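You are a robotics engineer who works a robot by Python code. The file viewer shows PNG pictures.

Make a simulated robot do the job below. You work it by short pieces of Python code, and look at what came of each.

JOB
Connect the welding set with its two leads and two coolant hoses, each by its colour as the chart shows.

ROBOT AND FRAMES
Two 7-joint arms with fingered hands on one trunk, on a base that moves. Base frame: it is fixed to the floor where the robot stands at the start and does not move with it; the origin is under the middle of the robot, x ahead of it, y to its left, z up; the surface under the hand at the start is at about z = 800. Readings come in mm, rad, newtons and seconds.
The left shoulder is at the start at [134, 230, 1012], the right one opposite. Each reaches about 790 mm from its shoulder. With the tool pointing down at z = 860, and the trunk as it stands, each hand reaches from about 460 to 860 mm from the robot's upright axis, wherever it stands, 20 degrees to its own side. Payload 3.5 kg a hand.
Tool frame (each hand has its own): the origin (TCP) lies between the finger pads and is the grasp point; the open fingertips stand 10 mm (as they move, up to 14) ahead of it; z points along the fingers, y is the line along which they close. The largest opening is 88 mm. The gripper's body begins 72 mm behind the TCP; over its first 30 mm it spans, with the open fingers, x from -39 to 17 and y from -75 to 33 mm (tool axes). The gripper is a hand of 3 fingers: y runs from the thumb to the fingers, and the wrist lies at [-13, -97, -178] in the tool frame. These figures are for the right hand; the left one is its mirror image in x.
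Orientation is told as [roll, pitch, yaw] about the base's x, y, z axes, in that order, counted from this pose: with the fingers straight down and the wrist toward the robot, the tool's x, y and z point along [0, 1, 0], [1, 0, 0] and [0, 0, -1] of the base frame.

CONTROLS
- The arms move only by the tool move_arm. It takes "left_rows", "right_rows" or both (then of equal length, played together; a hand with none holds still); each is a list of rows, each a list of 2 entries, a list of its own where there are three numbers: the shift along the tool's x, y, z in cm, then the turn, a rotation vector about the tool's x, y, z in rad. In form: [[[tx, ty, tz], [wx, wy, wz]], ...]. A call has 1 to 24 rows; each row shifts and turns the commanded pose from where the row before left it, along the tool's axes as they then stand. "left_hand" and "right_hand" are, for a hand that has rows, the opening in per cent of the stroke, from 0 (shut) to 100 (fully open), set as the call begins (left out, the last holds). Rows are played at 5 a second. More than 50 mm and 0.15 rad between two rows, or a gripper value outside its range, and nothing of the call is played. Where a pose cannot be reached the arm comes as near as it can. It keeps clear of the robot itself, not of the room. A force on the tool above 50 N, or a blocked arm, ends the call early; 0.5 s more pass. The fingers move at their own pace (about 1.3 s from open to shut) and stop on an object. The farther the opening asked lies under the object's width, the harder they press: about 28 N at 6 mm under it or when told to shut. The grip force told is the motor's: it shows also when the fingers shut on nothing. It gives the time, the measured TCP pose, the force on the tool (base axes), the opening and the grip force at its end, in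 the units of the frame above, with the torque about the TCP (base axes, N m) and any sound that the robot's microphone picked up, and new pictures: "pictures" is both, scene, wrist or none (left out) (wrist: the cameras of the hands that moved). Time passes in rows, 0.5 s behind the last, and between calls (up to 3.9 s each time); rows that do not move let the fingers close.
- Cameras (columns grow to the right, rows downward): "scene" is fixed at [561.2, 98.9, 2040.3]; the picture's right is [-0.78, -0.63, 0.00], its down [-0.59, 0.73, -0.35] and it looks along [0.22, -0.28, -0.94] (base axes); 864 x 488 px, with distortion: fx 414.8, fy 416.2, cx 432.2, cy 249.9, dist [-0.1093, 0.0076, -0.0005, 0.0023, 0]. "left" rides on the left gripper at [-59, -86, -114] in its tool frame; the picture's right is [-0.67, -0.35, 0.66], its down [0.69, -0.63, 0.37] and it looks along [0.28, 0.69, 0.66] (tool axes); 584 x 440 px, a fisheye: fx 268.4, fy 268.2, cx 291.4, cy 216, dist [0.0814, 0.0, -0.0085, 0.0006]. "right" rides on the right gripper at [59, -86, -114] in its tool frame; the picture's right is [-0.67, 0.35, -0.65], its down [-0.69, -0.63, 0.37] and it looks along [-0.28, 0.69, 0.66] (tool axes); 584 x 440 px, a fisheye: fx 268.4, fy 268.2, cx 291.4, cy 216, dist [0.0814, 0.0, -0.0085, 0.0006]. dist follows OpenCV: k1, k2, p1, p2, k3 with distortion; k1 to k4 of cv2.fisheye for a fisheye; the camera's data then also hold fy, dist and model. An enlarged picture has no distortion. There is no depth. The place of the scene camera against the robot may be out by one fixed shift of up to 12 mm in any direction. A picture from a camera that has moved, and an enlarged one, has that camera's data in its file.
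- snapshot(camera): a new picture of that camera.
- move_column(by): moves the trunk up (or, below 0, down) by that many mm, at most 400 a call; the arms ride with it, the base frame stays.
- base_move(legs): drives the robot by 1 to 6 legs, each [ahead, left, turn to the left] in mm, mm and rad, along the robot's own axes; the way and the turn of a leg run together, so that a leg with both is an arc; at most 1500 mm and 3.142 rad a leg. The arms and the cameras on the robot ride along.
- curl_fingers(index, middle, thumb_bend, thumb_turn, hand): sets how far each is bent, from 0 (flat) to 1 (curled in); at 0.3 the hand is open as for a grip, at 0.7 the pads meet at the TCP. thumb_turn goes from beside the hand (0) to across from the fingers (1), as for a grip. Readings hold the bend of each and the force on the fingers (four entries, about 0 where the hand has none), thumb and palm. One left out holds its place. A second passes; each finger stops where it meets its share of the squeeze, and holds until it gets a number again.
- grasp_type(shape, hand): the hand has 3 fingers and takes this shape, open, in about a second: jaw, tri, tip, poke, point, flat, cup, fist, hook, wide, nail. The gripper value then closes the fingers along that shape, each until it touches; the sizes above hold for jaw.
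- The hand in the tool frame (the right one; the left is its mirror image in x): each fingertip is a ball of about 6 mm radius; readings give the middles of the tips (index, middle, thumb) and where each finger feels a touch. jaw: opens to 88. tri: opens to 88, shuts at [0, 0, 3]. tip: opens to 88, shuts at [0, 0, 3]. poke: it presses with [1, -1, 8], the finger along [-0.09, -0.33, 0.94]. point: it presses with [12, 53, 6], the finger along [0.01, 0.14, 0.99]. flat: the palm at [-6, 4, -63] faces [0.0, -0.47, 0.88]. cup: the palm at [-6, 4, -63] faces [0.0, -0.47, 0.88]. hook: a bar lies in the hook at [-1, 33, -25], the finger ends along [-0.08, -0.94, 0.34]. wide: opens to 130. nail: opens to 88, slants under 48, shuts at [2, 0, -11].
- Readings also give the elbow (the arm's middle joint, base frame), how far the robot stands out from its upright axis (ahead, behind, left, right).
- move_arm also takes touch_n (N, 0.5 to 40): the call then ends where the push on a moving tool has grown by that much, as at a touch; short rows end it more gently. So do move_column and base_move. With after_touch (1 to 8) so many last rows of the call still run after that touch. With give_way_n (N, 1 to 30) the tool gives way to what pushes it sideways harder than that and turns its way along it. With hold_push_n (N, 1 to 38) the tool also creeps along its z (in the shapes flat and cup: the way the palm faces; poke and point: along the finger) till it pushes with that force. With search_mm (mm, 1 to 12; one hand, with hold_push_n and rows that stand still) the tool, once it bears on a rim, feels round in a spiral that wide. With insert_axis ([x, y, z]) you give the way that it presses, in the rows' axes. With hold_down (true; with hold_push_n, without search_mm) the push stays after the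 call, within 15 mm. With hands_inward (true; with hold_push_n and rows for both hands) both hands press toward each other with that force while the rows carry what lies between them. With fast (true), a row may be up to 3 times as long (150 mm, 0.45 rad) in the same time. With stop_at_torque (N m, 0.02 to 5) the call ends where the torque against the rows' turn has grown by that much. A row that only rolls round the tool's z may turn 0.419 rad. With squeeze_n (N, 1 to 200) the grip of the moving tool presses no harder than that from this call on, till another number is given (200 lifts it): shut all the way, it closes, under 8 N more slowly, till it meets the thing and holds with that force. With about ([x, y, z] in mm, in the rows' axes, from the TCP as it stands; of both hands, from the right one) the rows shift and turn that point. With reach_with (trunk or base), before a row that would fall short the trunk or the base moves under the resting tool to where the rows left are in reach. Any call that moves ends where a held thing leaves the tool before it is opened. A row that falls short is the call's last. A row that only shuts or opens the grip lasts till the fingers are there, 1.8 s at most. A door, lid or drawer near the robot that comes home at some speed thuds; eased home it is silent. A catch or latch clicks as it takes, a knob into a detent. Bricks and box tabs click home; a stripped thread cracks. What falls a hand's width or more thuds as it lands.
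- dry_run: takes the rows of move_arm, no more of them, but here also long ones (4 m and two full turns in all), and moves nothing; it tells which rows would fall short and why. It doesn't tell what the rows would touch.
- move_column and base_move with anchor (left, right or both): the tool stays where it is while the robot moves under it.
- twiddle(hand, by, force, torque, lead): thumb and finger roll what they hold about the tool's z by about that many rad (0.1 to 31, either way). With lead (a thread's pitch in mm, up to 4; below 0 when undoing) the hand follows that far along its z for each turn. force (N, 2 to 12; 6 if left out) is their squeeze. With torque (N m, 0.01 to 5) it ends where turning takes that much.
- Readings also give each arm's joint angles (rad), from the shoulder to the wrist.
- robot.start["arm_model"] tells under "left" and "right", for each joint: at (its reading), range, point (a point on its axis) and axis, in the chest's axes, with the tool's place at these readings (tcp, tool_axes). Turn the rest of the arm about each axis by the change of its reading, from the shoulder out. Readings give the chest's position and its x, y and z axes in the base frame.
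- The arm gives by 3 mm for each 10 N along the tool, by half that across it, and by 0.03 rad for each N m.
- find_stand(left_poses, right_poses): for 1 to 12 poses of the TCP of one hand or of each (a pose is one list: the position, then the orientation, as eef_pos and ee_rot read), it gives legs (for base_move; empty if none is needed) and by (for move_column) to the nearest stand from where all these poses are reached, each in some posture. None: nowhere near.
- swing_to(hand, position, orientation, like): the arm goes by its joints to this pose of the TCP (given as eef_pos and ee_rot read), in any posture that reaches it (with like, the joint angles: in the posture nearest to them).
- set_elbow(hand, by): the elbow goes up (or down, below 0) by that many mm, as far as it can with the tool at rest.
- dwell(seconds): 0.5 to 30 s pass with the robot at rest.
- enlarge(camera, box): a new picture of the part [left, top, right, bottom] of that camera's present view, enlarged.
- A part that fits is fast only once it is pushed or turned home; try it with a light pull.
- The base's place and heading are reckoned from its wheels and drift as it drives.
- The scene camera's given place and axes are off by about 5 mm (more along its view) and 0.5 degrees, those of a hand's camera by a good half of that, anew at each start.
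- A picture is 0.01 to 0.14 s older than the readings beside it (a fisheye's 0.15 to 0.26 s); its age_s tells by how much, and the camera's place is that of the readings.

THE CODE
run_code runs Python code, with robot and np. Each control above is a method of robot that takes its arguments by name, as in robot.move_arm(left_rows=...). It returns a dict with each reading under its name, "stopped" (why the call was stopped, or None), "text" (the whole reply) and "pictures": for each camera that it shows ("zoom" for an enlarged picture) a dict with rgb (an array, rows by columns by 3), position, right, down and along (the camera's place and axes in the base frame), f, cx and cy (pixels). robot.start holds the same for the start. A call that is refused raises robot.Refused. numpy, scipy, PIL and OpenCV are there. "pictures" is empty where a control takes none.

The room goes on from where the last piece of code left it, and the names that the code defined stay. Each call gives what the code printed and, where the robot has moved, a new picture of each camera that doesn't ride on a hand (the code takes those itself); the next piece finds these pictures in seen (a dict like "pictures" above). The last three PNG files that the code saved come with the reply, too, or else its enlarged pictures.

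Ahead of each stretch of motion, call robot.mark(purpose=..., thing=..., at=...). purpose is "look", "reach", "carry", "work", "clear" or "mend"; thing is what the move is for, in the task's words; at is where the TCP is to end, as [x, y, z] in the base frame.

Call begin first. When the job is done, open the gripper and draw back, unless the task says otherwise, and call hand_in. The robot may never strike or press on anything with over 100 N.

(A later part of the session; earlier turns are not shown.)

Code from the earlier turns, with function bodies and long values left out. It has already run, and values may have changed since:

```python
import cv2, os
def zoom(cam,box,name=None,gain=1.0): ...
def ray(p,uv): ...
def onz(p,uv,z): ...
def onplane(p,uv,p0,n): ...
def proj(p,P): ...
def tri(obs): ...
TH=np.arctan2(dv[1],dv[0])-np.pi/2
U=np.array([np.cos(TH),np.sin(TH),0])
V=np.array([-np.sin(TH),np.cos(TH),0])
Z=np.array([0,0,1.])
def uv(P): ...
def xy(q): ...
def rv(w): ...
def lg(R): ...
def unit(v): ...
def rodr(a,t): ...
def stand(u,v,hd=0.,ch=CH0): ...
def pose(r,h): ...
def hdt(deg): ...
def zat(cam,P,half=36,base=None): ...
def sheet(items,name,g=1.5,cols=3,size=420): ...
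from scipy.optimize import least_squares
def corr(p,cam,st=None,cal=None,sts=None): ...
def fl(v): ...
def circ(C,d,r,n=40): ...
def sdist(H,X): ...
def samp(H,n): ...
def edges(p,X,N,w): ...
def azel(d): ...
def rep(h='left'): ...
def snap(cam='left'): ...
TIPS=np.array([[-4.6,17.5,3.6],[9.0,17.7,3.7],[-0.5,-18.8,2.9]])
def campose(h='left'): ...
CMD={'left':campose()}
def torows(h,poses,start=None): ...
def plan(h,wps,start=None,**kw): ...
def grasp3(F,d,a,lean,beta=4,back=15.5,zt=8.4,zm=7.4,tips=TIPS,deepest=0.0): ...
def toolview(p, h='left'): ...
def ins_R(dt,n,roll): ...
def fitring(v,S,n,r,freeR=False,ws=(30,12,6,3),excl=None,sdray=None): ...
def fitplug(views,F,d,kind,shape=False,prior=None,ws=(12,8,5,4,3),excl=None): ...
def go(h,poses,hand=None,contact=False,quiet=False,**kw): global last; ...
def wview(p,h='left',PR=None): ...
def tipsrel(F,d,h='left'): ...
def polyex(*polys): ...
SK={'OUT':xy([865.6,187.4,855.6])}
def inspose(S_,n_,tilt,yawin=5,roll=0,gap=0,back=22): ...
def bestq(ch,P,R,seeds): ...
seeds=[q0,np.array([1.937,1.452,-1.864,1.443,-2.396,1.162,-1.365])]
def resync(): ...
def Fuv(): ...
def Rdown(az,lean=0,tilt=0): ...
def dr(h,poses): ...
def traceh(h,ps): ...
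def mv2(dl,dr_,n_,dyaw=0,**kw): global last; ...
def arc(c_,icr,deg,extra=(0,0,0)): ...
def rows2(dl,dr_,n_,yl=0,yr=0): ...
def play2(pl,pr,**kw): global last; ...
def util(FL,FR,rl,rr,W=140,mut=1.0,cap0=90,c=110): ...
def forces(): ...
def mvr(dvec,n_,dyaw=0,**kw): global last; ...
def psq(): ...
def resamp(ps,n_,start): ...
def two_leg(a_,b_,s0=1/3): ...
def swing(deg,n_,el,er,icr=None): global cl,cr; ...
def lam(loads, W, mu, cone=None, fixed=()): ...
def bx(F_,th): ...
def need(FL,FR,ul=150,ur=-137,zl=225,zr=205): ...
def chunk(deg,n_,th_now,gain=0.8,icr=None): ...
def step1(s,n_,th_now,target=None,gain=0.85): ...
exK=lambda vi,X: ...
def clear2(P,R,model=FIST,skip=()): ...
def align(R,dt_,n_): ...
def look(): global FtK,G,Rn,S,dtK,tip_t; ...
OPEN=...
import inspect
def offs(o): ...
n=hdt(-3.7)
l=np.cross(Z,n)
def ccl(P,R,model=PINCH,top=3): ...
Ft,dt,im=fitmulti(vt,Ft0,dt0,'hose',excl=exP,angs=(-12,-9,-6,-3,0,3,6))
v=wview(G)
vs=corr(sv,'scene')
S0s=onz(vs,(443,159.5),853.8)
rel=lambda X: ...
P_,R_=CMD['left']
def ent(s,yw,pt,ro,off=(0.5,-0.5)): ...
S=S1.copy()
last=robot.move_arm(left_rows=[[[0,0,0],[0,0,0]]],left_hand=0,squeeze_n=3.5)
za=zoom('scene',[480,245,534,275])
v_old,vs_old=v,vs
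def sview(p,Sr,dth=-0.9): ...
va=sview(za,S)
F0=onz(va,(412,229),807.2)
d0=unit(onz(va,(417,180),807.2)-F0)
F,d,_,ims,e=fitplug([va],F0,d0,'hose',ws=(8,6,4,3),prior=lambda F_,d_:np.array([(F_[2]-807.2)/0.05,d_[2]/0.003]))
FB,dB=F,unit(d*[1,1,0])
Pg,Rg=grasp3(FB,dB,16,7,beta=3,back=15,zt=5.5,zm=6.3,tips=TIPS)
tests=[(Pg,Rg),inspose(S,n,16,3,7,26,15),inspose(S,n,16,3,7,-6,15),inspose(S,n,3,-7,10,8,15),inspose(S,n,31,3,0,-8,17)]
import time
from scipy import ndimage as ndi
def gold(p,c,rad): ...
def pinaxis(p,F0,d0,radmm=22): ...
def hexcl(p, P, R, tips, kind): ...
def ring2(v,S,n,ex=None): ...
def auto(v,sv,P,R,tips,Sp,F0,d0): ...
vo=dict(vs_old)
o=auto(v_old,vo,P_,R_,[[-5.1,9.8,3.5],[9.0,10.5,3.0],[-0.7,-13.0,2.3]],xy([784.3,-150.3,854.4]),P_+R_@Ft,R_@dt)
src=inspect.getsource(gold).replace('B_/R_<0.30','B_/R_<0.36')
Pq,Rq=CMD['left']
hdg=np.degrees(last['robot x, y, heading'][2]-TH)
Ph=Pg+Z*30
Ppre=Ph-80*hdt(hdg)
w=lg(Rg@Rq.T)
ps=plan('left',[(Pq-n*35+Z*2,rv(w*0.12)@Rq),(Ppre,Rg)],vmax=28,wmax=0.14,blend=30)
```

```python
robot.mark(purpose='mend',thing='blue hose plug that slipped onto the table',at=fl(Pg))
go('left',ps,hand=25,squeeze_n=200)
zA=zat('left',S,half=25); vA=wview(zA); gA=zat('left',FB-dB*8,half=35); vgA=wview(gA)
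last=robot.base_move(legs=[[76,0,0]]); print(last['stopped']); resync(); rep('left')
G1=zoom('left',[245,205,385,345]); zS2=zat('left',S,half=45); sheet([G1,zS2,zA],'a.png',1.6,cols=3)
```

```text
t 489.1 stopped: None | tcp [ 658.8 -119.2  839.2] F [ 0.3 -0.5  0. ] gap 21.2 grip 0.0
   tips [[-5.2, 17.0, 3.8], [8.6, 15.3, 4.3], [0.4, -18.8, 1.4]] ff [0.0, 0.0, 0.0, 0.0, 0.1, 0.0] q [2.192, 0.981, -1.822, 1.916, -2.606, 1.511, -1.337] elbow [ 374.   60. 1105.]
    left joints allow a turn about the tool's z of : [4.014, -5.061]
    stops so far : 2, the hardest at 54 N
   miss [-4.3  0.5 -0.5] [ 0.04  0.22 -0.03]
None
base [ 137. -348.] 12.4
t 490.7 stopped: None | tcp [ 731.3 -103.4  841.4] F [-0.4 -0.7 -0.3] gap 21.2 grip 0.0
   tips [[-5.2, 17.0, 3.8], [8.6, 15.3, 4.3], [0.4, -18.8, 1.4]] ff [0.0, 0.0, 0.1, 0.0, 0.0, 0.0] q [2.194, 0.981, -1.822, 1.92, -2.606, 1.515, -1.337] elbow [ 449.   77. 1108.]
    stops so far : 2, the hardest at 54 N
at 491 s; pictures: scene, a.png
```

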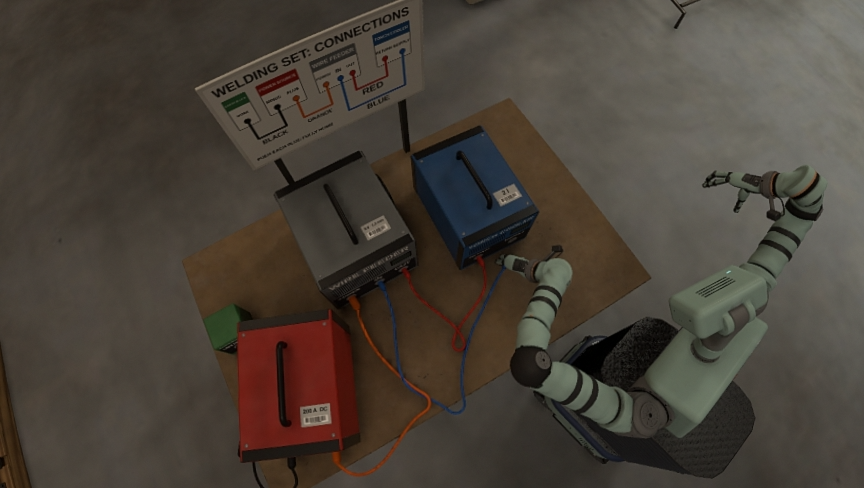

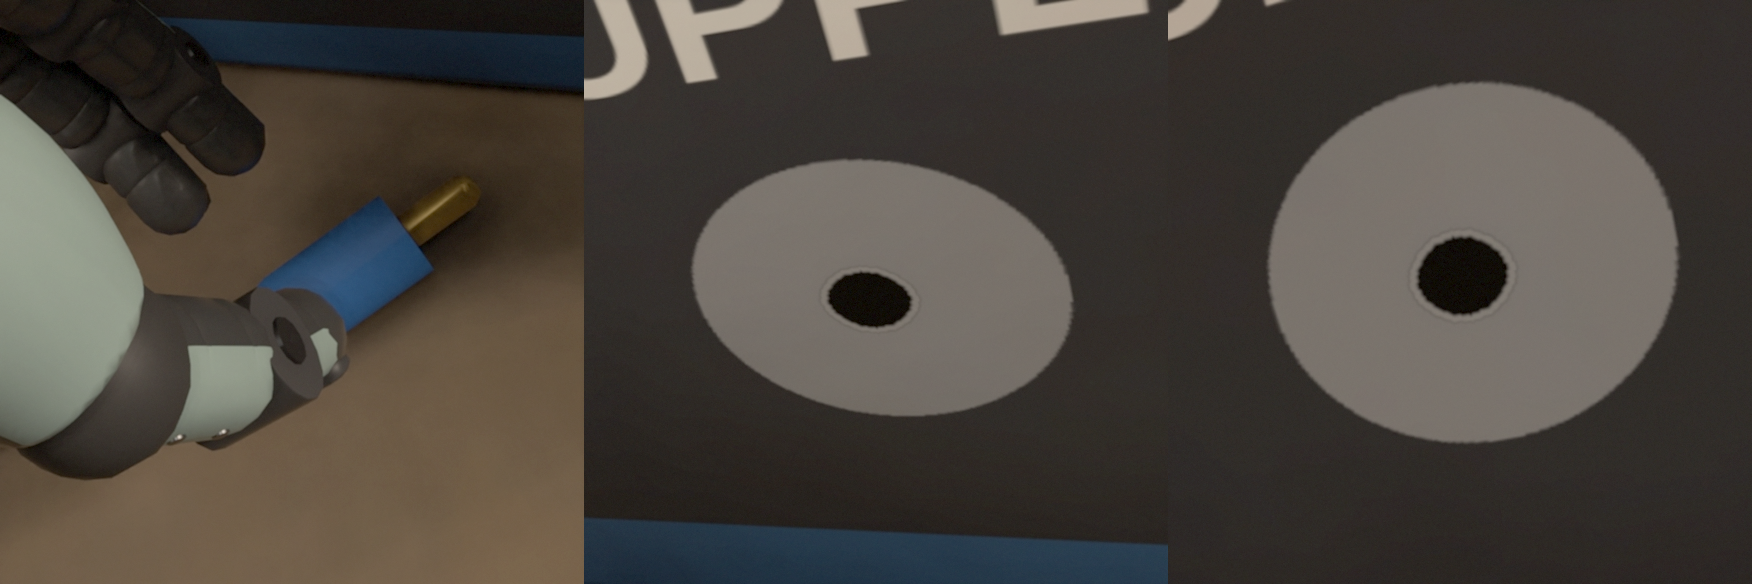

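```python
v=wview(G1); exG=polyex([(0,100),(145,290),(235,298),(255,286),(320,288),(350,325),(352,380),(250,584),(0,584)])
F0=onz(v,(408,232),807.1); d0=unit(onz(v,(478,185),807.1)-F0)
F1,d1,_,ims,e=fitplug([v],F0,d0,'hose',excl=exG,ws=(12,8,5,3),prior=lambda F_,d_:np.array([(F_[2]-807.1)/0.1,d_[2]/0.005])); print('on table',uv(F1).round(1),azel(d1),e)
F2,d2,_,ims2,e=fitplug([v],F1,d1,'hose',excl=exG,ws=(5,3),prior=lambda F_,d_:np.array([d_[2]/0.005])); print('by size',uv(F2).round(1),azel(d2),e)
vS2=wview(zS2); o=np.array(vS2['position']); S0=o+ray(vS2,(870-584,299))[0]*np.linalg.norm(S-o)
Sx,im1,e=fitring(vS2,S0,n,16.35,ws=(20,12,6,3,3)); print('ring',uv(Sx).round(1),e,proj(vS2,Sx).round(1))
o=np.array(vA['position']); SA,imA,e=fitring(vA,o+ray(vA,(1462-1168,276))[0]*np.linalg.norm(S-o),n,16.35,ws=(20,12,6,3,3)); print('ring before drive',uv(SA).round(1),e)
wl=zoom('left',[190,120,440,260]); vw=wview(wl)
sheet([ims[0],im1,wl],'a.png',1.8,cols=3)
```

```text
on table [ 751.7 -112.6  807.2] (-41.9, 0.0) 0.08826851396490605
by size [ 750.2 -114.2  810.2] (-41.7, -0.0) 0.01944751040593546
ring [ 782.  -151.7  856.9] 0.44351167849589546 [[286.4 297.9]]
ring before drive [ 785.3 -150.5  854.1] 0.05898469037900922
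at 491 s; pictures: a.png
```

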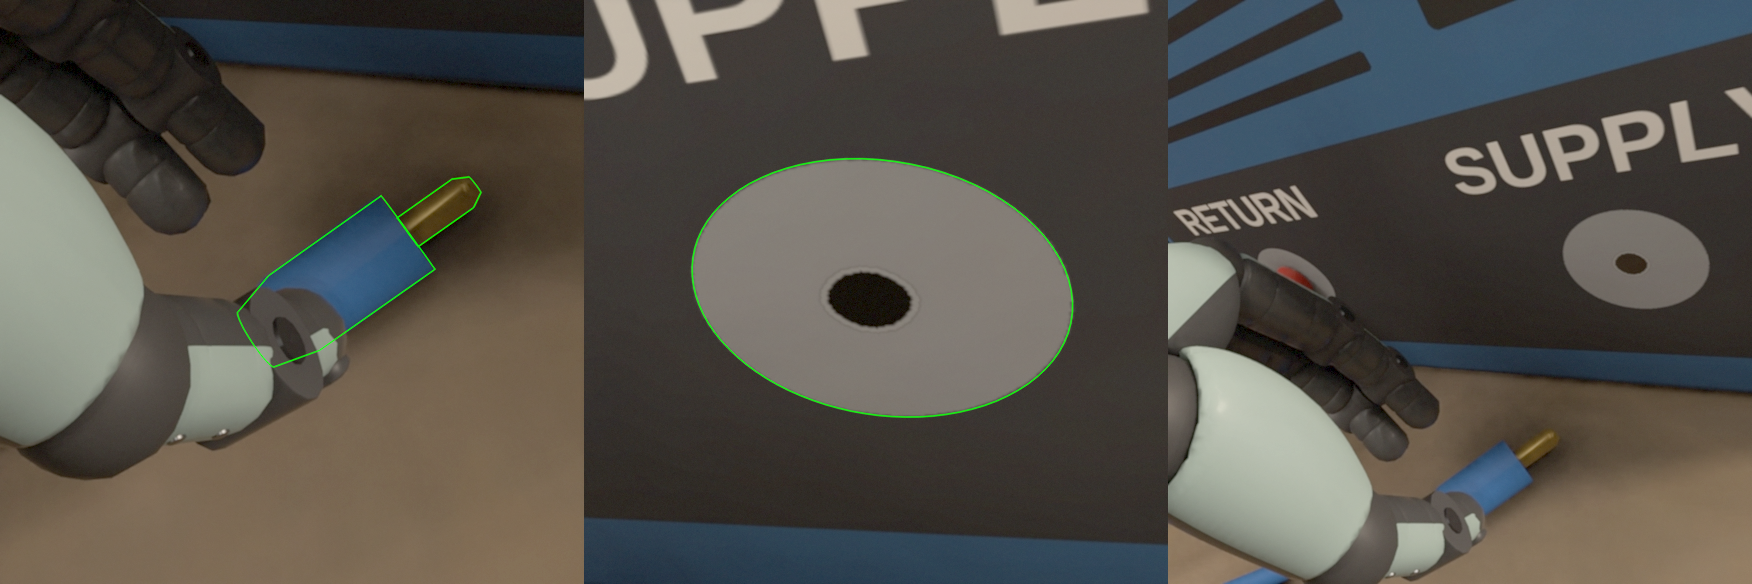

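```python
print(uv(CMD['left'][0]),uv(campose()[0]),uv(pose(last,'left')[0]))
G1=zoom('left',[245,205,385,345]); zS2=zat('left',S,half=45); v=wview(G1); vS2=wview(zS2)
F2,d2,_,ims2,e=fitplug([v],F2,d2,'hose',excl=exG,ws=(8,5,3),prior=lambda F_,d_:np.array([d_[2]/0.005])); print('by size',uv(F2).round(1),azel(d2),e)
for az in (-6,-5,-4,-3,-2,-1):
    Sx,im1,e=fitring(vS2,Sx,hdt(az),16.35,ws=(12,6,3,3)); print(az,'ring',uv(Sx).round(1),round(e,3),proj(vS2,Sx).round(1))
print(uv(np.array(v['position'])))
```

```text
[ 731.122 -103.81   841.355] [ 730.941 -104.173  841.31 ] [ 731.304 -103.446  841.4  ]
by size [ 750.2 -114.1  810.2] (-41.6, -0.1) 0.007181478841408332
-6 ring [ 783.  -151.8  856.2] 0.776 [[290.6 295.8]]
-5 ring [ 781.6 -151.9  857.3] 1.067 [[286.6 297.6]]
-4 ring [ 781.9 -151.8  857. ] 0.505 [[286.4 297.9]]
-3 ring [ 782.2 -151.7  856.7] 0.377 [[286.5 298. ]]
-2 ring [ 782.6 -151.5  856.3] 0.958 [[286.6 298.1]]
-1 ring [ 782.7 -151.4  856.1] 1.474 [[286.2 298.6]]
[ 679.18  -190.445  954.813]
at 491 s; pictures: 1264_zoom.png, 1266_zoom.png
```

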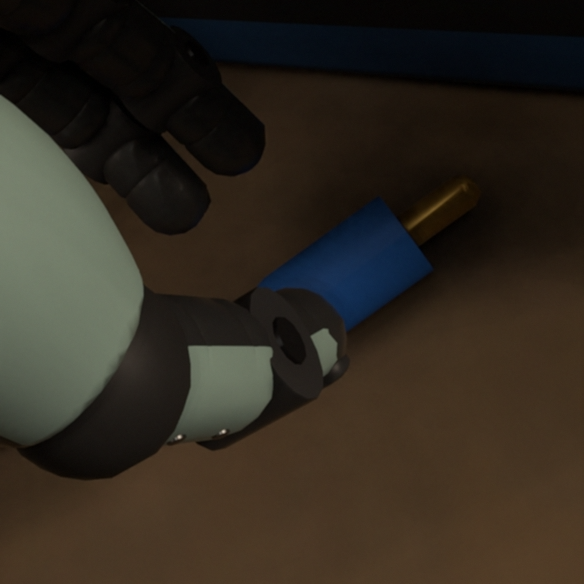

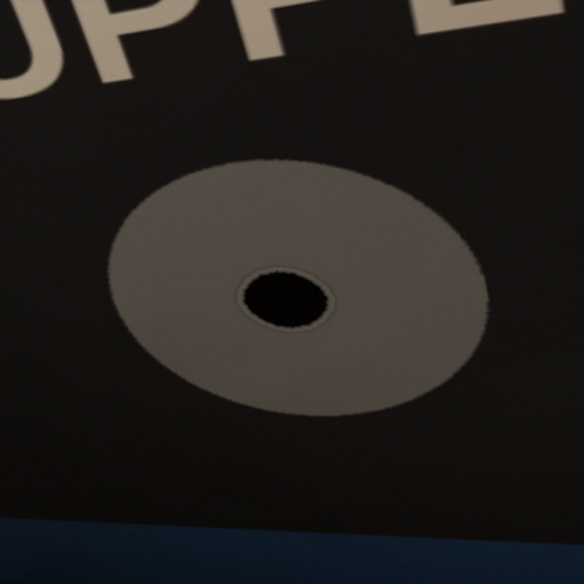

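```python
CMD['left']=(CMD['left'][0]-Z*2.8,CMD['left'][1]); FB=F2-Z*2.8; dB=unit(d2*[1,1,0]); S=xy([782.1,-151.7,854.0]); n=hdt(-3.5); l=np.cross(Z,n)
TO=np.array([[-4.9,16.2,3.3],[9,16,3.5],[0,-17.6,2.4]]); TC=np.array([[-5.1,10.6,3.0],[8.9,10.4,3.1],[-0.2,-13.6,2.0]])
for tl,ln in ((14,4),(16,7),(16,8),(17,8)):
    Pg,Rg=grasp3(FB,dB,tl,ln,beta=3,back=15,zt=0,zm=5.6,tips=TC)
    print(tl,ln,'open z',((Pg+TO@Rg.T)[:,2]-799.9).round(1),'open lat',((Pg+TO@Rg.T-FB)@np.cross(Z,dB)).round(1),uv(Pg).round(1))
print(uv(FB).round(1))
```

```text
depth 2.7 tip z [9.1 5.6 7.2] rel [[-8.8, 10.2, 1.8], [-22.3, 10.9, -1.7], [-15.0, -13.6, -0.1]]
14 4 open z [9.3 5.7 6.6] open lat [ 15.8  16.6 -17.6] [ 738.8 -104.3  810. ]
depth 2.4 tip z [9.6 5.6 6.2] rel [[-8.7, 10.1, 2.2], [-22.1, 11.1, -1.7], [-15.0, -13.6, -1.1]]
16 7 open z [10.   6.   5.4] open lat [ 15.7  16.7 -17.5] [ 738.8 -104.4  809.7]
depth 2.2 tip z [9.5 5.6 5.8] rel [[-8.7, 10.1, 2.2], [-22.1, 11.1, -1.8], [-15.0, -13.5, -1.6]]
16 8 open z [10.1  6.1  4.9] open lat [ 15.7  16.7 -17.4] [ 738.7 -104.4  809.5]
depth 2.4 tip z [9.8 5.7 6. ] rel [[-8.7, 10.0, 2.5], [-22.0, 11.1, -1.7], [-14.9, -13.6, -1.4]]
17 8 open z [10.4  6.1  5.1] open lat [ 15.6  16.7 -17.5] [ 738.7 -104.4  809.7]
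[ 750.2 -114.1  807.4]
at 491 s; pictures: none, as the robot has not moved
```

```python
Pg,Rg=grasp3(FB,dB,16,6.3,beta=3,back=15,zt=0,zm=5.5,tips=TC)
def mv(ps,hand=None,**kw):
    global last
    a={'left_rows':torows('left',ps)}
    if hand is not None: a['left_hand']=hand
    last=robot.move_arm(**a,**kw)
    if not last['stopped']: CMD['left']=ps[-1]
    else: CMD['left']=(pose(last,'left')[0]-OFF,pose(last,'left')[1])
    print('t',last['t'],'stop',last['stopped'],'| read-cmd',uv(pose(last,'left')[0]-CMD['left'][0]).round(1),'F',uv(np.array(last['left_wrist_force'])).round(1),'mean',None if 'left_mean force' not in last else uv(np.array(last['left_mean force'])).round(1),'gap',last['left_finger_gap'],'ff',last['left_finger forces'],last.get('heard'),[k for k in last if 'reach' in k])
    print('    tips',last['left_fingertips'],'touch',last.get('left_touch'))
OFF=np.zeros(3)
ps=plan('left',[(Pg+Z*11,Rg),(Pg+Z*2.2,Rg)],vmax=8,blend=5)+[(Pg+Z*1.0,Rg),(Pg,Rg),(Pg,Rg),(Pg,Rg)]
print([uv(a).round(1).tolist() for a,b in ps],dr('left',ps))
mv(ps,touch_n=5); print(tipsrel(FB,dB))
G1=zoom('left',[240,200,360,320]); sheet([G1],'a.png',1.8)
```

```text
depth 2.5 tip z [9.5 5.6 6.5] rel [[-8.7, 10.1, 2.2], [-22.1, 11.0, -1.8], [-15.0, -13.6, -0.9]]
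[[733.4, -104.0, 833.2], [736.6, -104.2, 825.8], [738.8, -104.3, 818.1], [738.8, -104.3, 812.0], [738.8, -104.3, 810.8], [738.8, -104.3, 809.8], [738.8, -104.3, 809.8], [738.8, -104.3, 809.8]] every row is in reach
t 493.1 stop None | read-cmd [-0.4  1.   2.8] F [-0.1  0.4  3.5] mean [-0.7  0.5  2.1] gap 19.1 ff [0.0, 0.0, 0.1, 0.0, 2.7, 0.0] None []
    tips [[-5.2, 17.0, 3.8], [8.6, 15.3, 4.3], [0.5, -17.2, 3.3]] touch [None, None, [5.2, -19.5, 10.2]]
[[-8.1, 16.5, 2.1], [-21.3, 16.0, -2.3], [-15.5, -17.0, -2.7]]
at 493 s; pictures: scene, a.png
```

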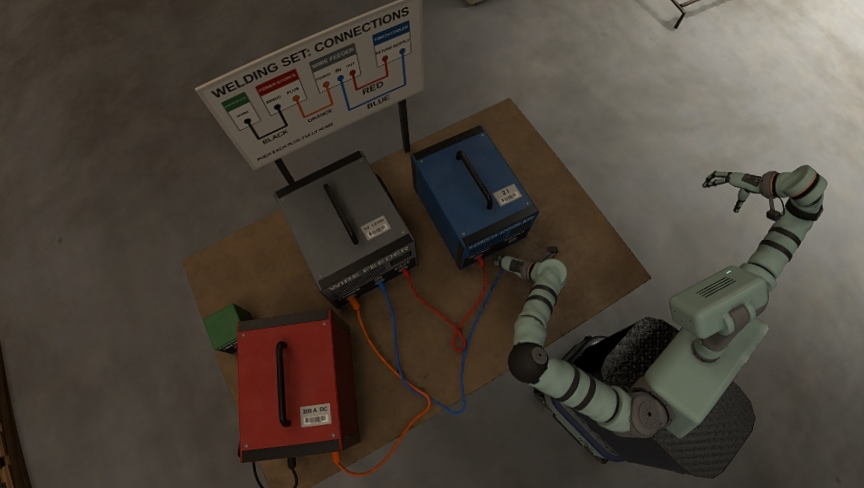

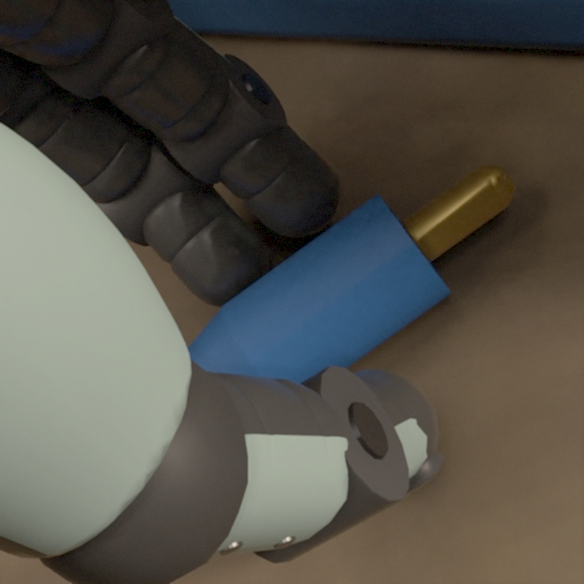

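```python
vt=toolview(G1); exP=polyex([(0,120),(190,360),(305,378),(330,364),(395,372),(435,410),(445,470),(300,584),(0,584)])
Pq,Rq=CMD['left']; dtn=Rq.T@dB; dn_=Rq.T@Z
F0=onplane(vt,(416,245),Rq.T@(FB-Z*2-Pq),dn_)
Fh,dh,_,ims,e=fitplug([vt],F0,dtn,'hose',excl=exP,ws=(12,8,5,3,3),prior=lambda F_,d_:np.array([(d_@dn_)/0.005])); print(Fh.round(1),dh.round(3),e,'plug axis below TCP',(-Fh@dn_).round(1), 'world',uv(Pq+Rq@Fh).round(1))
T_=np.array(last['left_fingertips'])-Fh; print(np.c_[T_@dh,T_@np.cross(dn_,dh),T_@dn_].round(1))
print('nail',-np.array(last['left_touch'][2])@dn_)
for nm,q_ in (('Pq',Pq),): print(uv(q_),uv(campose()[0]),uv(pose(last,'left')[0]),np.degrees(lg(pose(last,'left')[1]@Rq.T)))
sheet(ims,'a.png',1.8)
```

```text
[-13.8   1.6   8.8] [-0.959  0.051  0.28 ] 0.05276314261656652 plug axis below TCP 4.5 world [ 751.4 -113.9  805.4]
[[ -8.8  15.6   4.1]
 [-22.   15.   -0.3]
 [-16.2 -18.   -0.7]]
nail 13.310134724040443
[ 738.771 -104.347  809.839] [ 740.219 -103.812  811.814] [ 738.361 -103.38   812.6  ] [ 0.072  0.154 -0.226]
at 493 s; pictures: a.png
```

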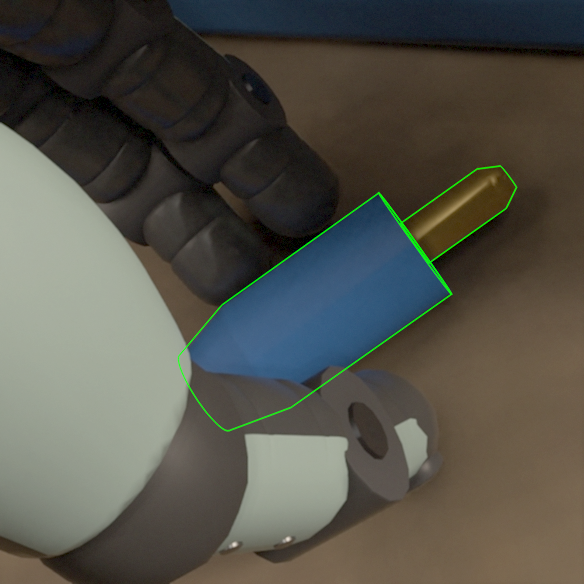

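```python
Pq,Rq=CMD['left']; th_=Pq+Rq@np.array([0,-17.5,2.5]); Rr_=rodr(dB,np.radians(-2.4))
P2=th_+Rr_@(Pq-th_)+np.cross(Z,dB)*1.6-Z*0.2; R2=Rr_@Rq
mv([(P2,R2)]); 
mv([(P2,R2)]*4,hand=0,squeeze_n=8)
G2=zoom('left',[240,200,360,320]); sheet([G2],'a.png',1.8)
```

```text
t 493.8 stop None | read-cmd [0.2 1.5 3.1] F [-0.3 -0.6  3.5] mean None gap 21.1 ff [0.0, 1.5, 0.0, 0.1, 1.8, 0.0] None []
    tips [[-5.2, 17.0, 3.8], [9.1, 16.3, 2.6], [0.1, -18.1, 2.6]] touch [None, [11.8, 14.4, 10.3], [4.9, -20.2, 10.5]]
t 494.9 stop None | read-cmd [0.4 1.5 2.9] F [-0.8  1.8  3.5] mean [0.3 0.8 4. ] gap 9.9 ff [5.8, 4.1, 0.0, 0.0, 7.1, 0.1] None []
    tips [[-5.1, 9.6, 3.8], [8.6, 11.0, 3.2], [0.0, -12.6, 3.0]] touch [[-4.5, 5.7, 3.7], [10.8, 7.3, 7.6], [0.2, -9.0, 3.2]]
at 495 s; pictures: scene, a.png
```

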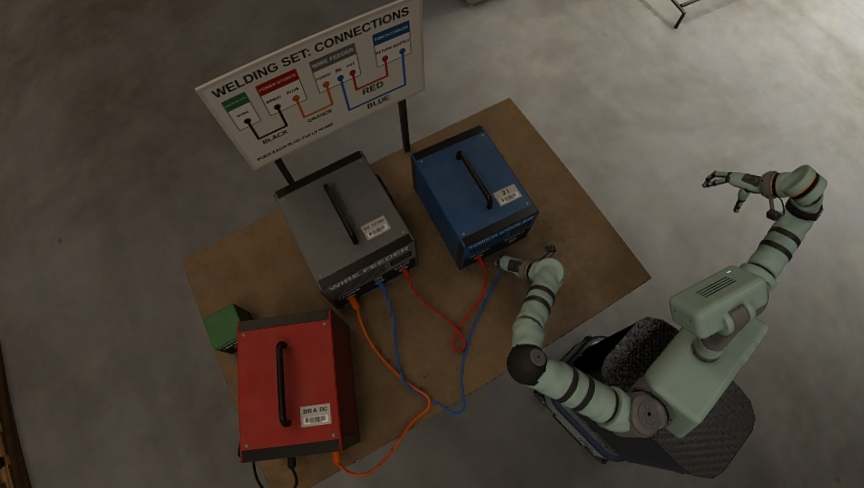

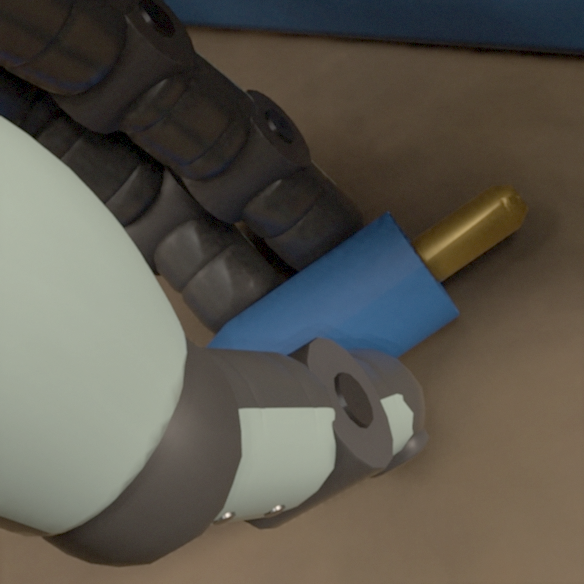

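```python
G2=zoom('left',[240,200,360,320]); vt=toolview(G2); Pq,Rq=CMD['left']; dn_=Rq.T@Z
exP=polyex([(0,120),(186,345),(290,352),(312,336),(385,348),(425,385),(435,450),(300,584),(0,584)])
F0=onplane(vt,(424,264),Fh,dn_); d0=unit(onplane(vt,(524,196),F0,dn_)-F0)
Ft,dt,_,ims,e=fitplug([vt],F0,d0,'hose',excl=exP,ws=(10,6,4,3,3),prior=lambda F_,d_:np.array([(d_@dn_)/0.01])); print(Ft.round(1),dt.round(3),e,azel(Rq@dt),uv(Pq+Rq@Ft).round(1))
T_=np.array(last['left_fingertips'])-Ft; print(np.c_[T_@dt,T_@np.cross(dn_,dt),T_@dn_].round(1))
S=xy([782.7,-151.6,853.4])
Rn=rodr(Z,np.radians(-3))@ins_R(dt,n,5); tip_t=Ft+14*dt; Pn=S-n*16+l*0.8-Z*1.5-Rn@tip_t
ps=plan('left',[(Pq+Z*10,rv(lg(Rn@Rq.T)*0.08)@Rq),(Pn,Rn)],vmax=20,wmax=0.145,blend=14)
for a,b in ps: print(uv(a+b@Ft).round(0),azel(b@dt),ccl(a,b,top=2))
def entry(S_,F_,d_,P_,R_,off=(0.3,-0.4)):
    tt=R_.T@(F_+14*d_-P_); dd=R_.T@d_; ym,pm=np.degrees([np.arcsin(d_@l),np.arcsin(d_[2])]); m=np.hypot(ym,pm)
    f1=np.clip(1-9/m,0,0.4); f2=np.clip(1-2/m,0,1); out=[]
    for s,w in [(-5,0),(-2.6,0),(-0.6,0),(1.2,0.1),(3,0.45),(4.8,0.85),(6.3,1)]:
        f=f1+(f2-f1)*w; yw=np.clip(-ym*f,-9,9); pt=np.clip(pm*f,-10,11)
        Rr_=rodr(Z,np.radians(yw))@rodr(l,np.radians(pt))@R_; out.append((S_+n*1.0+(Rr_@dd)*s+l*off[0]+Z*off[1]-Rr_@tt,Rr_))
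    return out,tt,m
for ym,pm in ((-3,0),(-8,8),(-14,16)):
    d_=unit(n+l*np.tan(np.radians(ym))+Z*np.tan(np.radians(pm))); F_=Pn+Rn@(Ft-15*dt)+15*d_
    pe,_,m=entry(S,F_,d_,Pn,Rn); print(ym,pm,ccl(*pe[-1]),dr('left',ps+pe))
vv=wview(G2,PR=(Pn,Rn)); bp=snap('left'); print('lens to panel',(S-vv['position'])@n, proj(wview(bp,PR=(Pn,Rn)),[S,Pn+Rn@Ft,S+Z*16,S-l*16]).round(0))
c=proj(snap('scene'),SK['SUPPLY']-n*14)[0]; SBOX=[int(c[0]-18),int(c[1]-10),int(c[0]+18),int(c[1]+10)]; print(SBOX)
sheet(ims,'a.png',1.8)
```

```text
[-13.7  -2.    8.1] [-0.96   0.026  0.278] 0.043922688235826166 (-43.2, 0.1) [ 749.7 -115.1  804.8]
[[ -9.2  11.7   2.5]
 [-22.5  13.6  -0.6]
 [-14.9 -10.3   0.3]]
[ 750. -116.  814.] (-39.7, 0.1) [(23.0, 3), (24.7, 5)]
[ 751. -122.  823.] (-32.7, -0.0) [(25.4, 3), (28.0, 0)]
[ 752. -130.  831.] (-25.4, -0.0) [(28.1, 3), (29.1, 0)]
[ 753. -137.  839.] (-18.2, -0.0) [(30.3, 0), (30.9, 3)]
[ 753. -144.  847.] (-11.0, -0.0) [(31.7, 0), (33.7, 3)]
[ 753. -148.  852.] (-6.5, 0.0) [(32.6, 0), (32.8, 12)]
-3 0 [(9.6, 0), (12.7, 3), (15.9, 2)] every row is in reach
-8 8 [(8.9, 14), (10.6, 0), (11.5, 3)] every row is in reach
-14 16 [(5.2, 14), (8.0, 9), (8.2, 5)] every row is in reach
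lens to panel 28.52832506505098 [[372. 224.]
 [329. 256.]
 [364. 206.]
 [389. 241.]]
[493, 236, 529, 256]
at 495 s; pictures: scene, a.png
```

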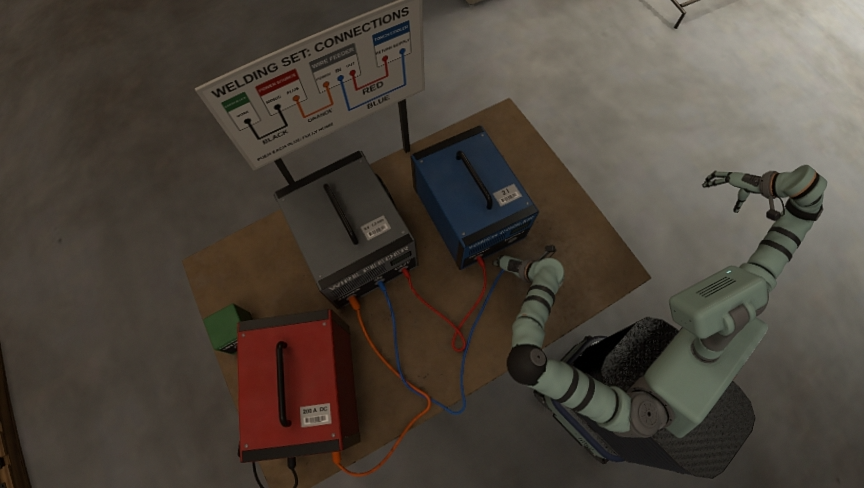

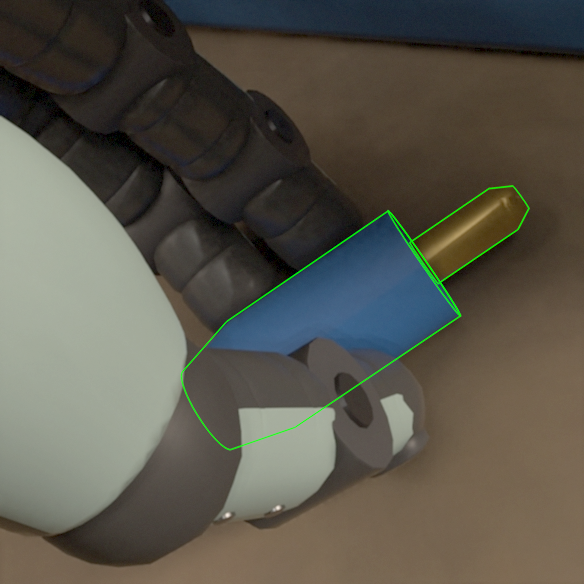

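```python
exec(inspect.getsource(auto).replace('ws=(8,5,3)','ws=(7,3)').replace('sview(sv,S_)','sview(sv,S_,-0.7)').replace('<3.0)','<4.5)'))
robot.mark(purpose='carry',thing='blue hose plug into the cooler SUPPLY socket',at=fl(Pn+n*22))
mv(ps,hand=0,squeeze_n=7)
sv=zoom('scene',SBOX); G=zoom('left',[265,170,405,310]); Pq,Rq=CMD['left']
try: o=auto(wview(G),sv,Pq,Rq,last['left_fingertips'],S,Pq+Rq@Ft,Rq@dt)
except Exception as ex: o=None; print('fit failed',ex)
fed=False
if o and o['ok'] and not last['stopped']:
    pe,tip_t,m=entry(o['S'],o['F'],o['d'],Pq,Rq)
    if m<24:
        S=o['S']; OFF=np.array([0.3*U+1.2*V+2.0*Z])[0]; dt2=Rq.T@o['d']
        mv(pe,touch_n=4); fed=True; first=last
        e_=CMD['left'][0]+CMD['left'][1]@tip_t-S; print('tip',np.round([e_@n,e_@l,e_[2]],1))
        if last['left_finger_gap']>5: mv([CMD['left']],hand=0,squeeze_n=4)
        sv2=zoom('scene',SBOX); G3=zoom('left',[265,170,405,310]); sheet([G3,sv2],'b.png',1.8,cols=2)
sheet(o['ims'] if o else [G,sv],'a.png',1.8,cols=2); print(fed)
```

```text
t 496.6 stop None | read-cmd [-0.6 -0.9  2.1] F [ 0.2  0.7 -1. ] mean None gap 9.1 ff [3.5, 2.3, 0.0, 0.0, 5.2, 0.0] None []
    tips [[-6.3, 9.6, 2.9], [8.9, 12.5, 3.4], [1.2, -13.3, 3.7]] touch [[-4.9, 6.2, 3.3], [9.0, 7.9, 3.1], [0.2, -7.3, 3.1]]
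socket [ 784.3 -151.6  853.4] 0.06 | colour tip [-18.7  -2.4   0.5] (-14.6, 4.6) [0.1, 0.1] | fit tip [-18.2  -2.5   0.5] (-14.4, 4.6) 0.07 | 0.99 s
t 501.2 stop stopped in row 7 (left hand): the force on the tool changed by as much as was asked; the commanded pose now lies on the row's line, as far along as the tool got | read-cmd [0.3 1.2 2. ] F [-3.8  1.5 -0.9] mean None gap 8.8 ff [4.4, 3.1, 0.1, 0.0, 7.3, 0.0] None []
    tips [[-5.0, 9.0, 4.0], [9.5, 11.1, 2.6], [0.3, -11.9, 4.0]] touch [[-4.4, 6.5, 4.1], [10.0, 6.5, 2.8], [0.3, -8.4, 3.2]]
tip [ 1.9  0.5 -2.4]
t 501.8 stop None | read-cmd [0.5 1.2 2. ] F [-2.2  0.7 -0.5] mean [-2.4  0.5 -0. ] gap 10.2 ff [3.4, 2.6, 0.0, 0.0, 5.8, 0.0] None []
    tips [[-5.0, 9.0, 4.0], [9.5, 11.1, 2.6], [0.3, -12.8, 2.9]] touch [[-4.3, 6.4, 4.5], [10.1, 7.4, 2.3], [0.1, -7.7, 2.8]]
True
at 502 s; pictures: scene, b.png, a.png
```

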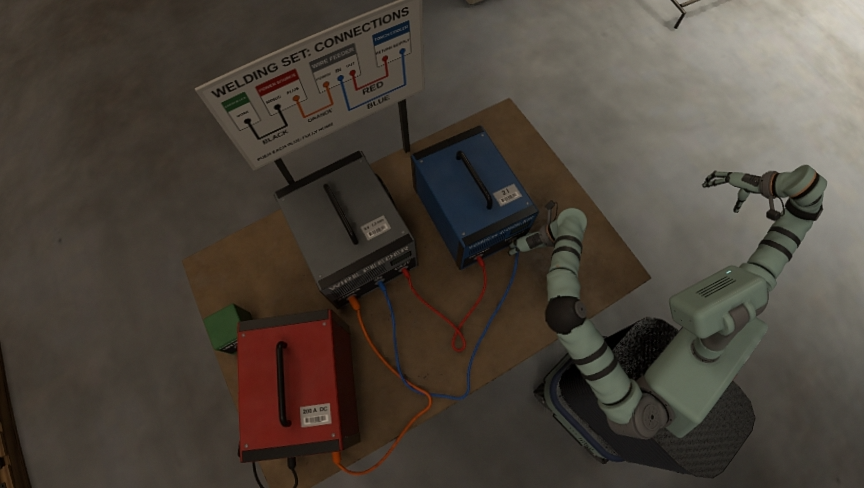

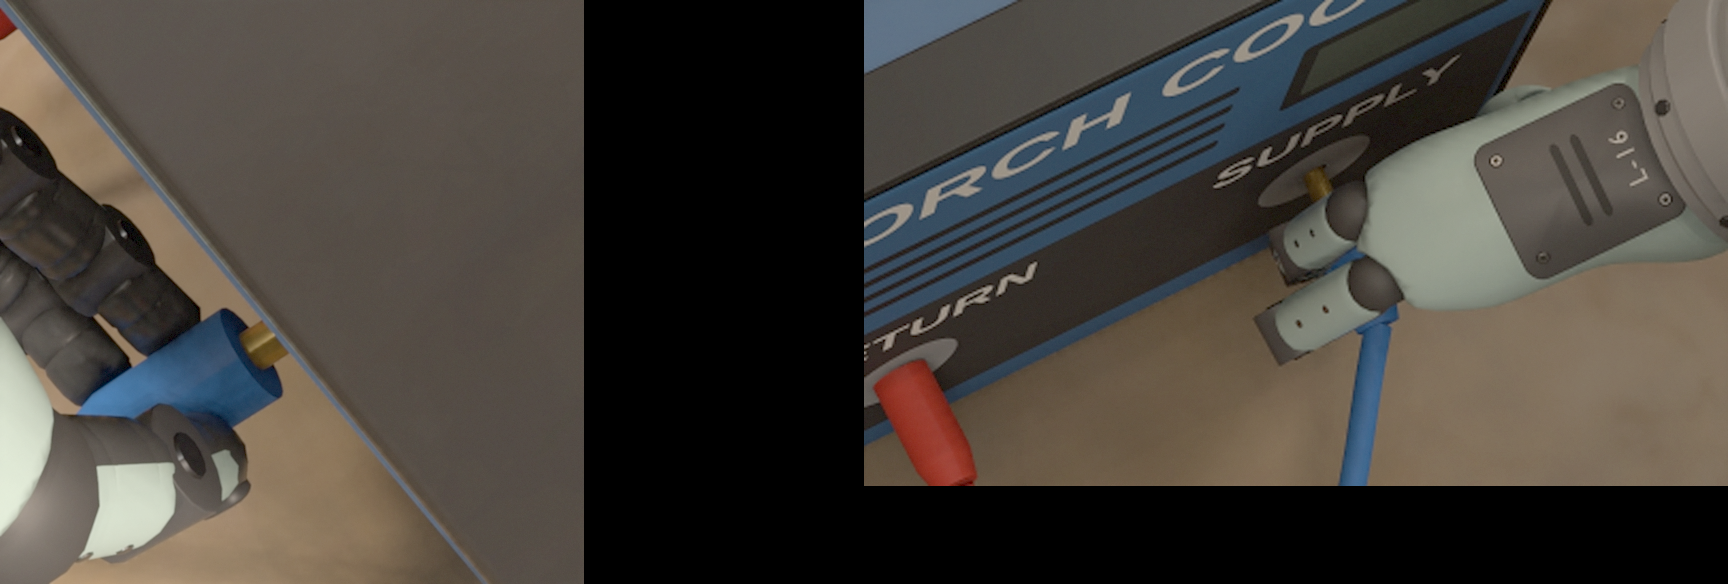

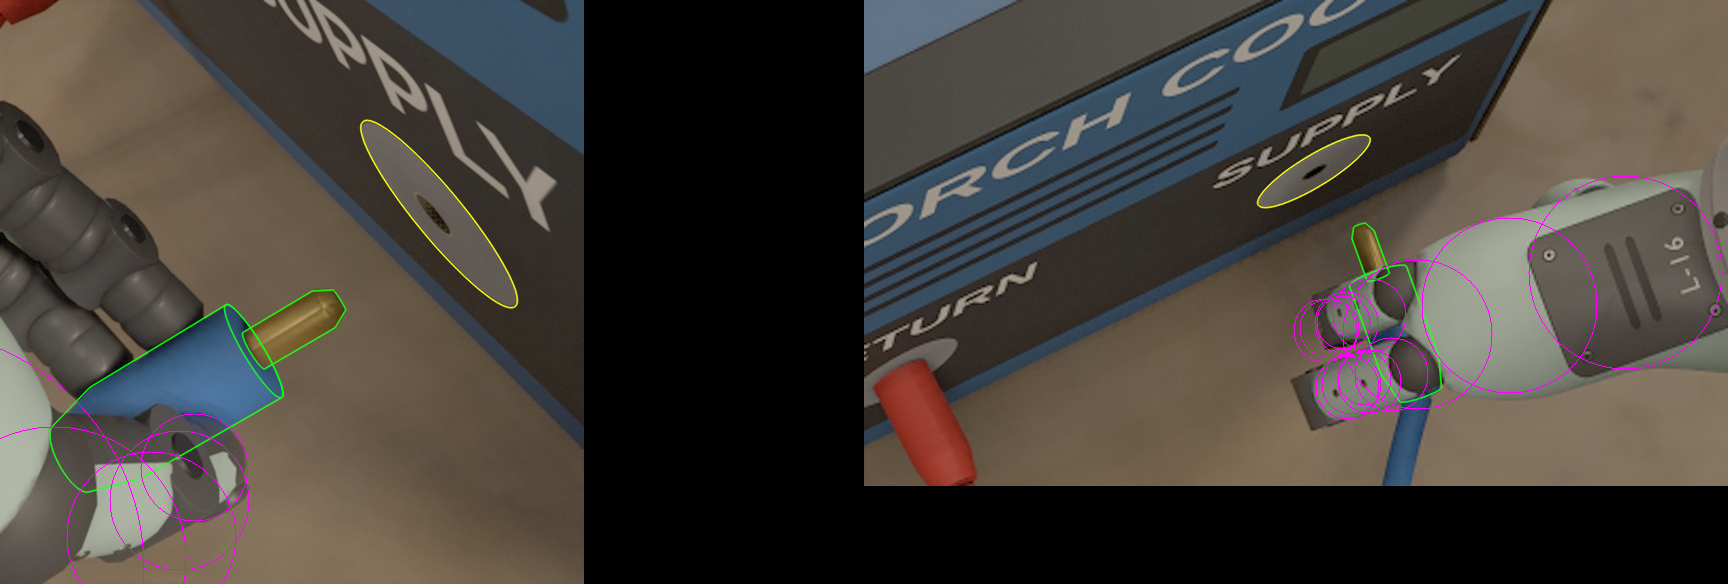

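```python
sv2=zoom('scene',SBOX); G3=zoom('left',[265,170,405,310]); sz=zoom('scene',[506,239,520,251])
Pq,Rq=CMD['left']; v=wview(G3); vs=sview(sv2,S,-0.7)
e1=hexcl(v,Pq,Rq,last['left_fingertips'],'hand'); exC=polyex([(0,0),(584,0),(584,584),(480,584),(262,322),(110,150)])
sexD=polyex([(405,232),(470,195),(480,178),(505,178),(540,150),(864,20),(864,486),(620,330),(545,303),(500,312),(420,368),(385,315),(410,280)],[(425,180),(470,150),(440,130),(400,170)])
cand=[]
for yw,pt,dep in ((-6,4,3),(-3,8,3),(-8,0,4),(-6,10,2)):
    d0=unit(n+l*np.tan(np.radians(yw))+Z*np.tan(np.radians(pt))); F0=S+d0*(dep-14)
    # the hand view is shifted onto the guess first, as its pose reading is noisy
    r=fitplug([v],onplane(v,(256,352),F0,v['along']),d0,'hose',excl=lambda vi,X:e1[0](X)|exC(0,X),ws=(10,6,4,3)); cand.append(r)
    print('hand only',np.round([(r[0]-S)@n,(r[0]-S)@l,(r[0]-S)[2]],1),azel(r[1]),round(r[-1],3),(Rq.T@(r[0]-Pq)).round(1),(Rq.T@r[1]).round(3))
r=min(cand,key=lambda r:r[-1]); print(tipsrel(r[0],r[1]))
r2=fitplug([vs],S+r[1]*(3-14),r[1],'hose',excl=sexD,ws=(8,5,3),prior=lambda F_,d_:np.r_[np.cross(S-F_,d_)/0.3,(d_[2]-r[1][2])/0.01]); print('scene only',np.round([(r2[0]-S)@n,(r2[0]-S)@l,(r2[0]-S)[2]],1),azel(r2[1]),round(r2[-1],3))
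sheet([r[3][0],r2[3][0]],'a.png',1.8,cols=2); sheet([sz],'b.png',1.8)
```

```text
hand only [-12.9   3.7  -5.4] (-9.1, 5.0) 0.035 [-12.4  -1.5   9.4] [-0.985 -0.101  0.14 ]
hand only [-12.9   3.7  -5.4] (-9.1, 5.0) 0.035 [-12.4  -1.5   9.4] [-0.985 -0.1    0.14 ]
hand only [-12.5   4.4  -6.4] (-5.7, 0.5) 0.055 [-12.5  -0.9  10.5] [-0.974 -0.047  0.223]
hand only [-12.9   3.7  -5.4] (-9.2, 5.1) 0.027 [-12.4  -1.6   9.4] [-0.985 -0.102  0.139]
[[-9.2, 9.2, 5.2], [-23.8, 9.9, 4.6], [-12.3, -12.9, 3.4]]
scene only [-10.6   1.7  -1. ] (-11.1, 5.1) 0.093
at 502 s; pictures: a.png, b.png
```

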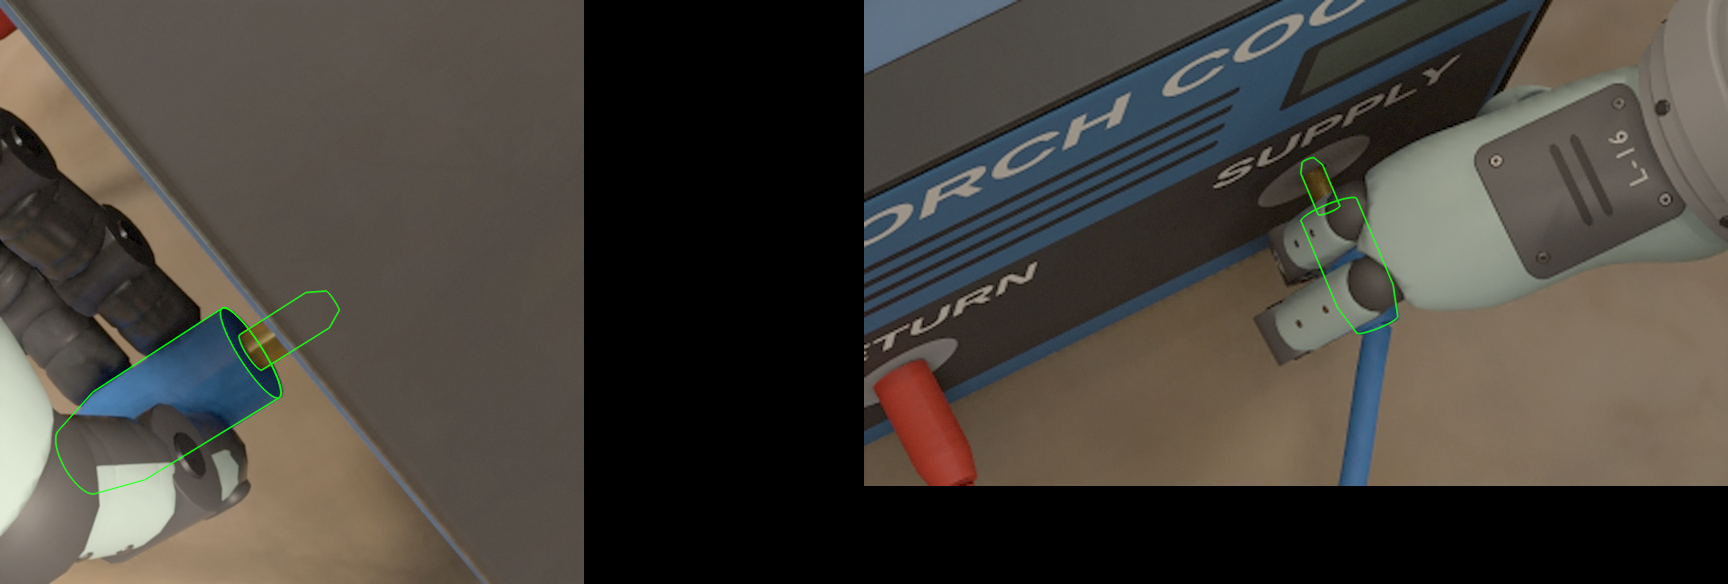

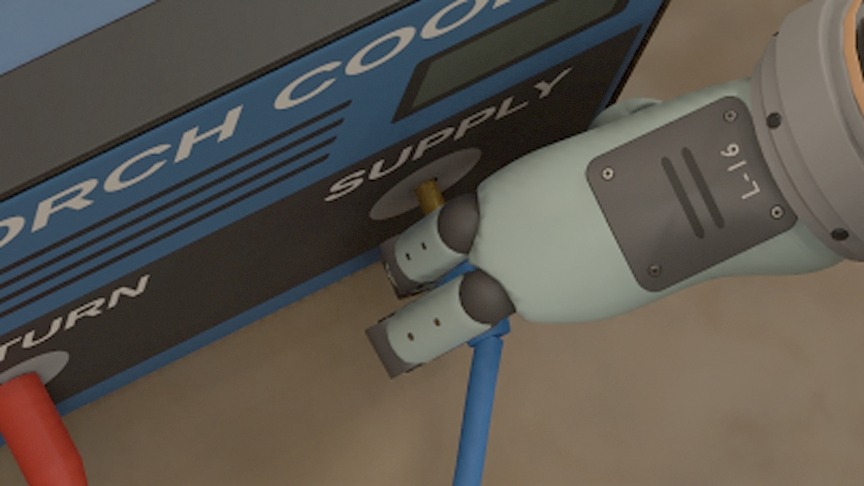

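```python
gc=np.array([1.0,-1.5,3.3]); B0=CMD['left']
def prow(steps,base):
    P,R=base; c=P+R@gc; out=[]
    for a,lat,dz,yw,pt,ro in steps:
        Rr_=rodr(Z,np.radians(yw))@rodr(l,np.radians(pt))@rodr(n,np.radians(ro))@R; out.append((c+n*a+l*lat+Z*dz-Rr_@gc,Rr_))
    return out
print(np.round([(B0[0]+B0[1]@gc-S)@x for x in (n,l,Z)],1), 'hand axes',azel(-B0[1][:,0]),'roll',np.degrees(np.arcsin(B0[1][2,1])).round(1),ccl(*B0,top=4))
st=[(0.3,-1.1,0.9,1.8,1.2,1),(0.9,-2.2,1.8,3.5,2.4,2),(2.0,-3.0,2.4,4.7,3.3,3),(3.4,-3.2,2.6,5,3.6,3.3),(4.9,-3.3,2.6,5,3.6,3.3)]
ps=prow(st,B0)
for p_ in ps+prow([(11.5,-3.3,2.6,5,3.6,3.3),(11.5,-3.3,2.6,7,3.6,3.3),(11.5,-3.3,2.6,7,0,3.3)],B0): print(ccl(*p_,top=5))
print(dr('left',ps+prow([(22,-5,2,8,3.6,3.3)],B0)))
```

```text
[-27.4   3.4  -2.6] hand axes (-4.0, 13.6) roll 4.8 [(15.7, 0), (16.2, 14), (17.2, 15), (18.5, 3)]
[(14.6, 14), (15.8, 0), (18.3, 3), (18.8, 15), (19.7, 2)]
[(14.2, 14), (15.6, 0), (17.7, 3), (18.2, 6), (18.8, 2)]
[(14.7, 0), (15.2, 14), (16.0, 6), (16.5, 3), (17.1, 7)]
[(13.4, 0), (14.4, 6), (15.1, 3), (15.2, 7), (15.6, 14)]
[(11.9, 0), (12.9, 6), (13.6, 3), (13.7, 7), (14.5, 2)]
[(5.3, 0), (6.3, 6), (7.0, 3), (7.1, 7), (7.9, 2)]
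[(5.1, 6), (5.5, 7), (5.8, 0), (7.2, 9), (7.5, 2)]
[(6.0, 0), (6.4, 6), (7.4, 2), (8.7, 7), (9.8, 3)]
every row is in reach
at 502 s; pictures: scene
```

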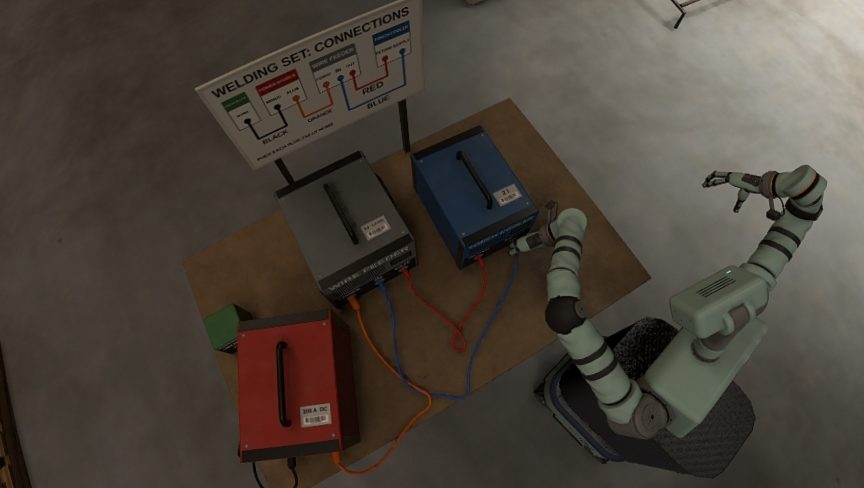

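```python
robot.mark(purpose='work',thing='level and feed the blue hose plug in SUPPLY',at=fl(ps[-1][0]))
mv(ps,hand=0,squeeze_n=7,touch_n=6)
if last['stopped']: print('moved',np.round([(CMD['left'][0]+CMD['left'][1]@gc-B0[0]-B0[1]@gc)@x for x in (n,l,Z)],1))
sv2=zoom('scene',SBOX); G3=zoom('left',[235,190,355,310]); sheet([G3,sv2],'a.png',1.8,cols=2)
```

```text
t 503.2 stop None | read-cmd [1.  0.9 4.1] F [-3.7  1.2 -0.9] mean None gap 8.8 ff [4.8, 3.0, 0.2, 0.0, 6.8, 0.0] None []
    tips [[-4.3, 10.3, 3.8], [10.4, 10.8, 3.7], [0.1, -12.3, 2.0]] touch [[-3.9, 5.6, 4.4], [9.9, 6.8, 3.2], [0.1, -8.3, 3.2]]
at 503 s; pictures: scene, a.png
```

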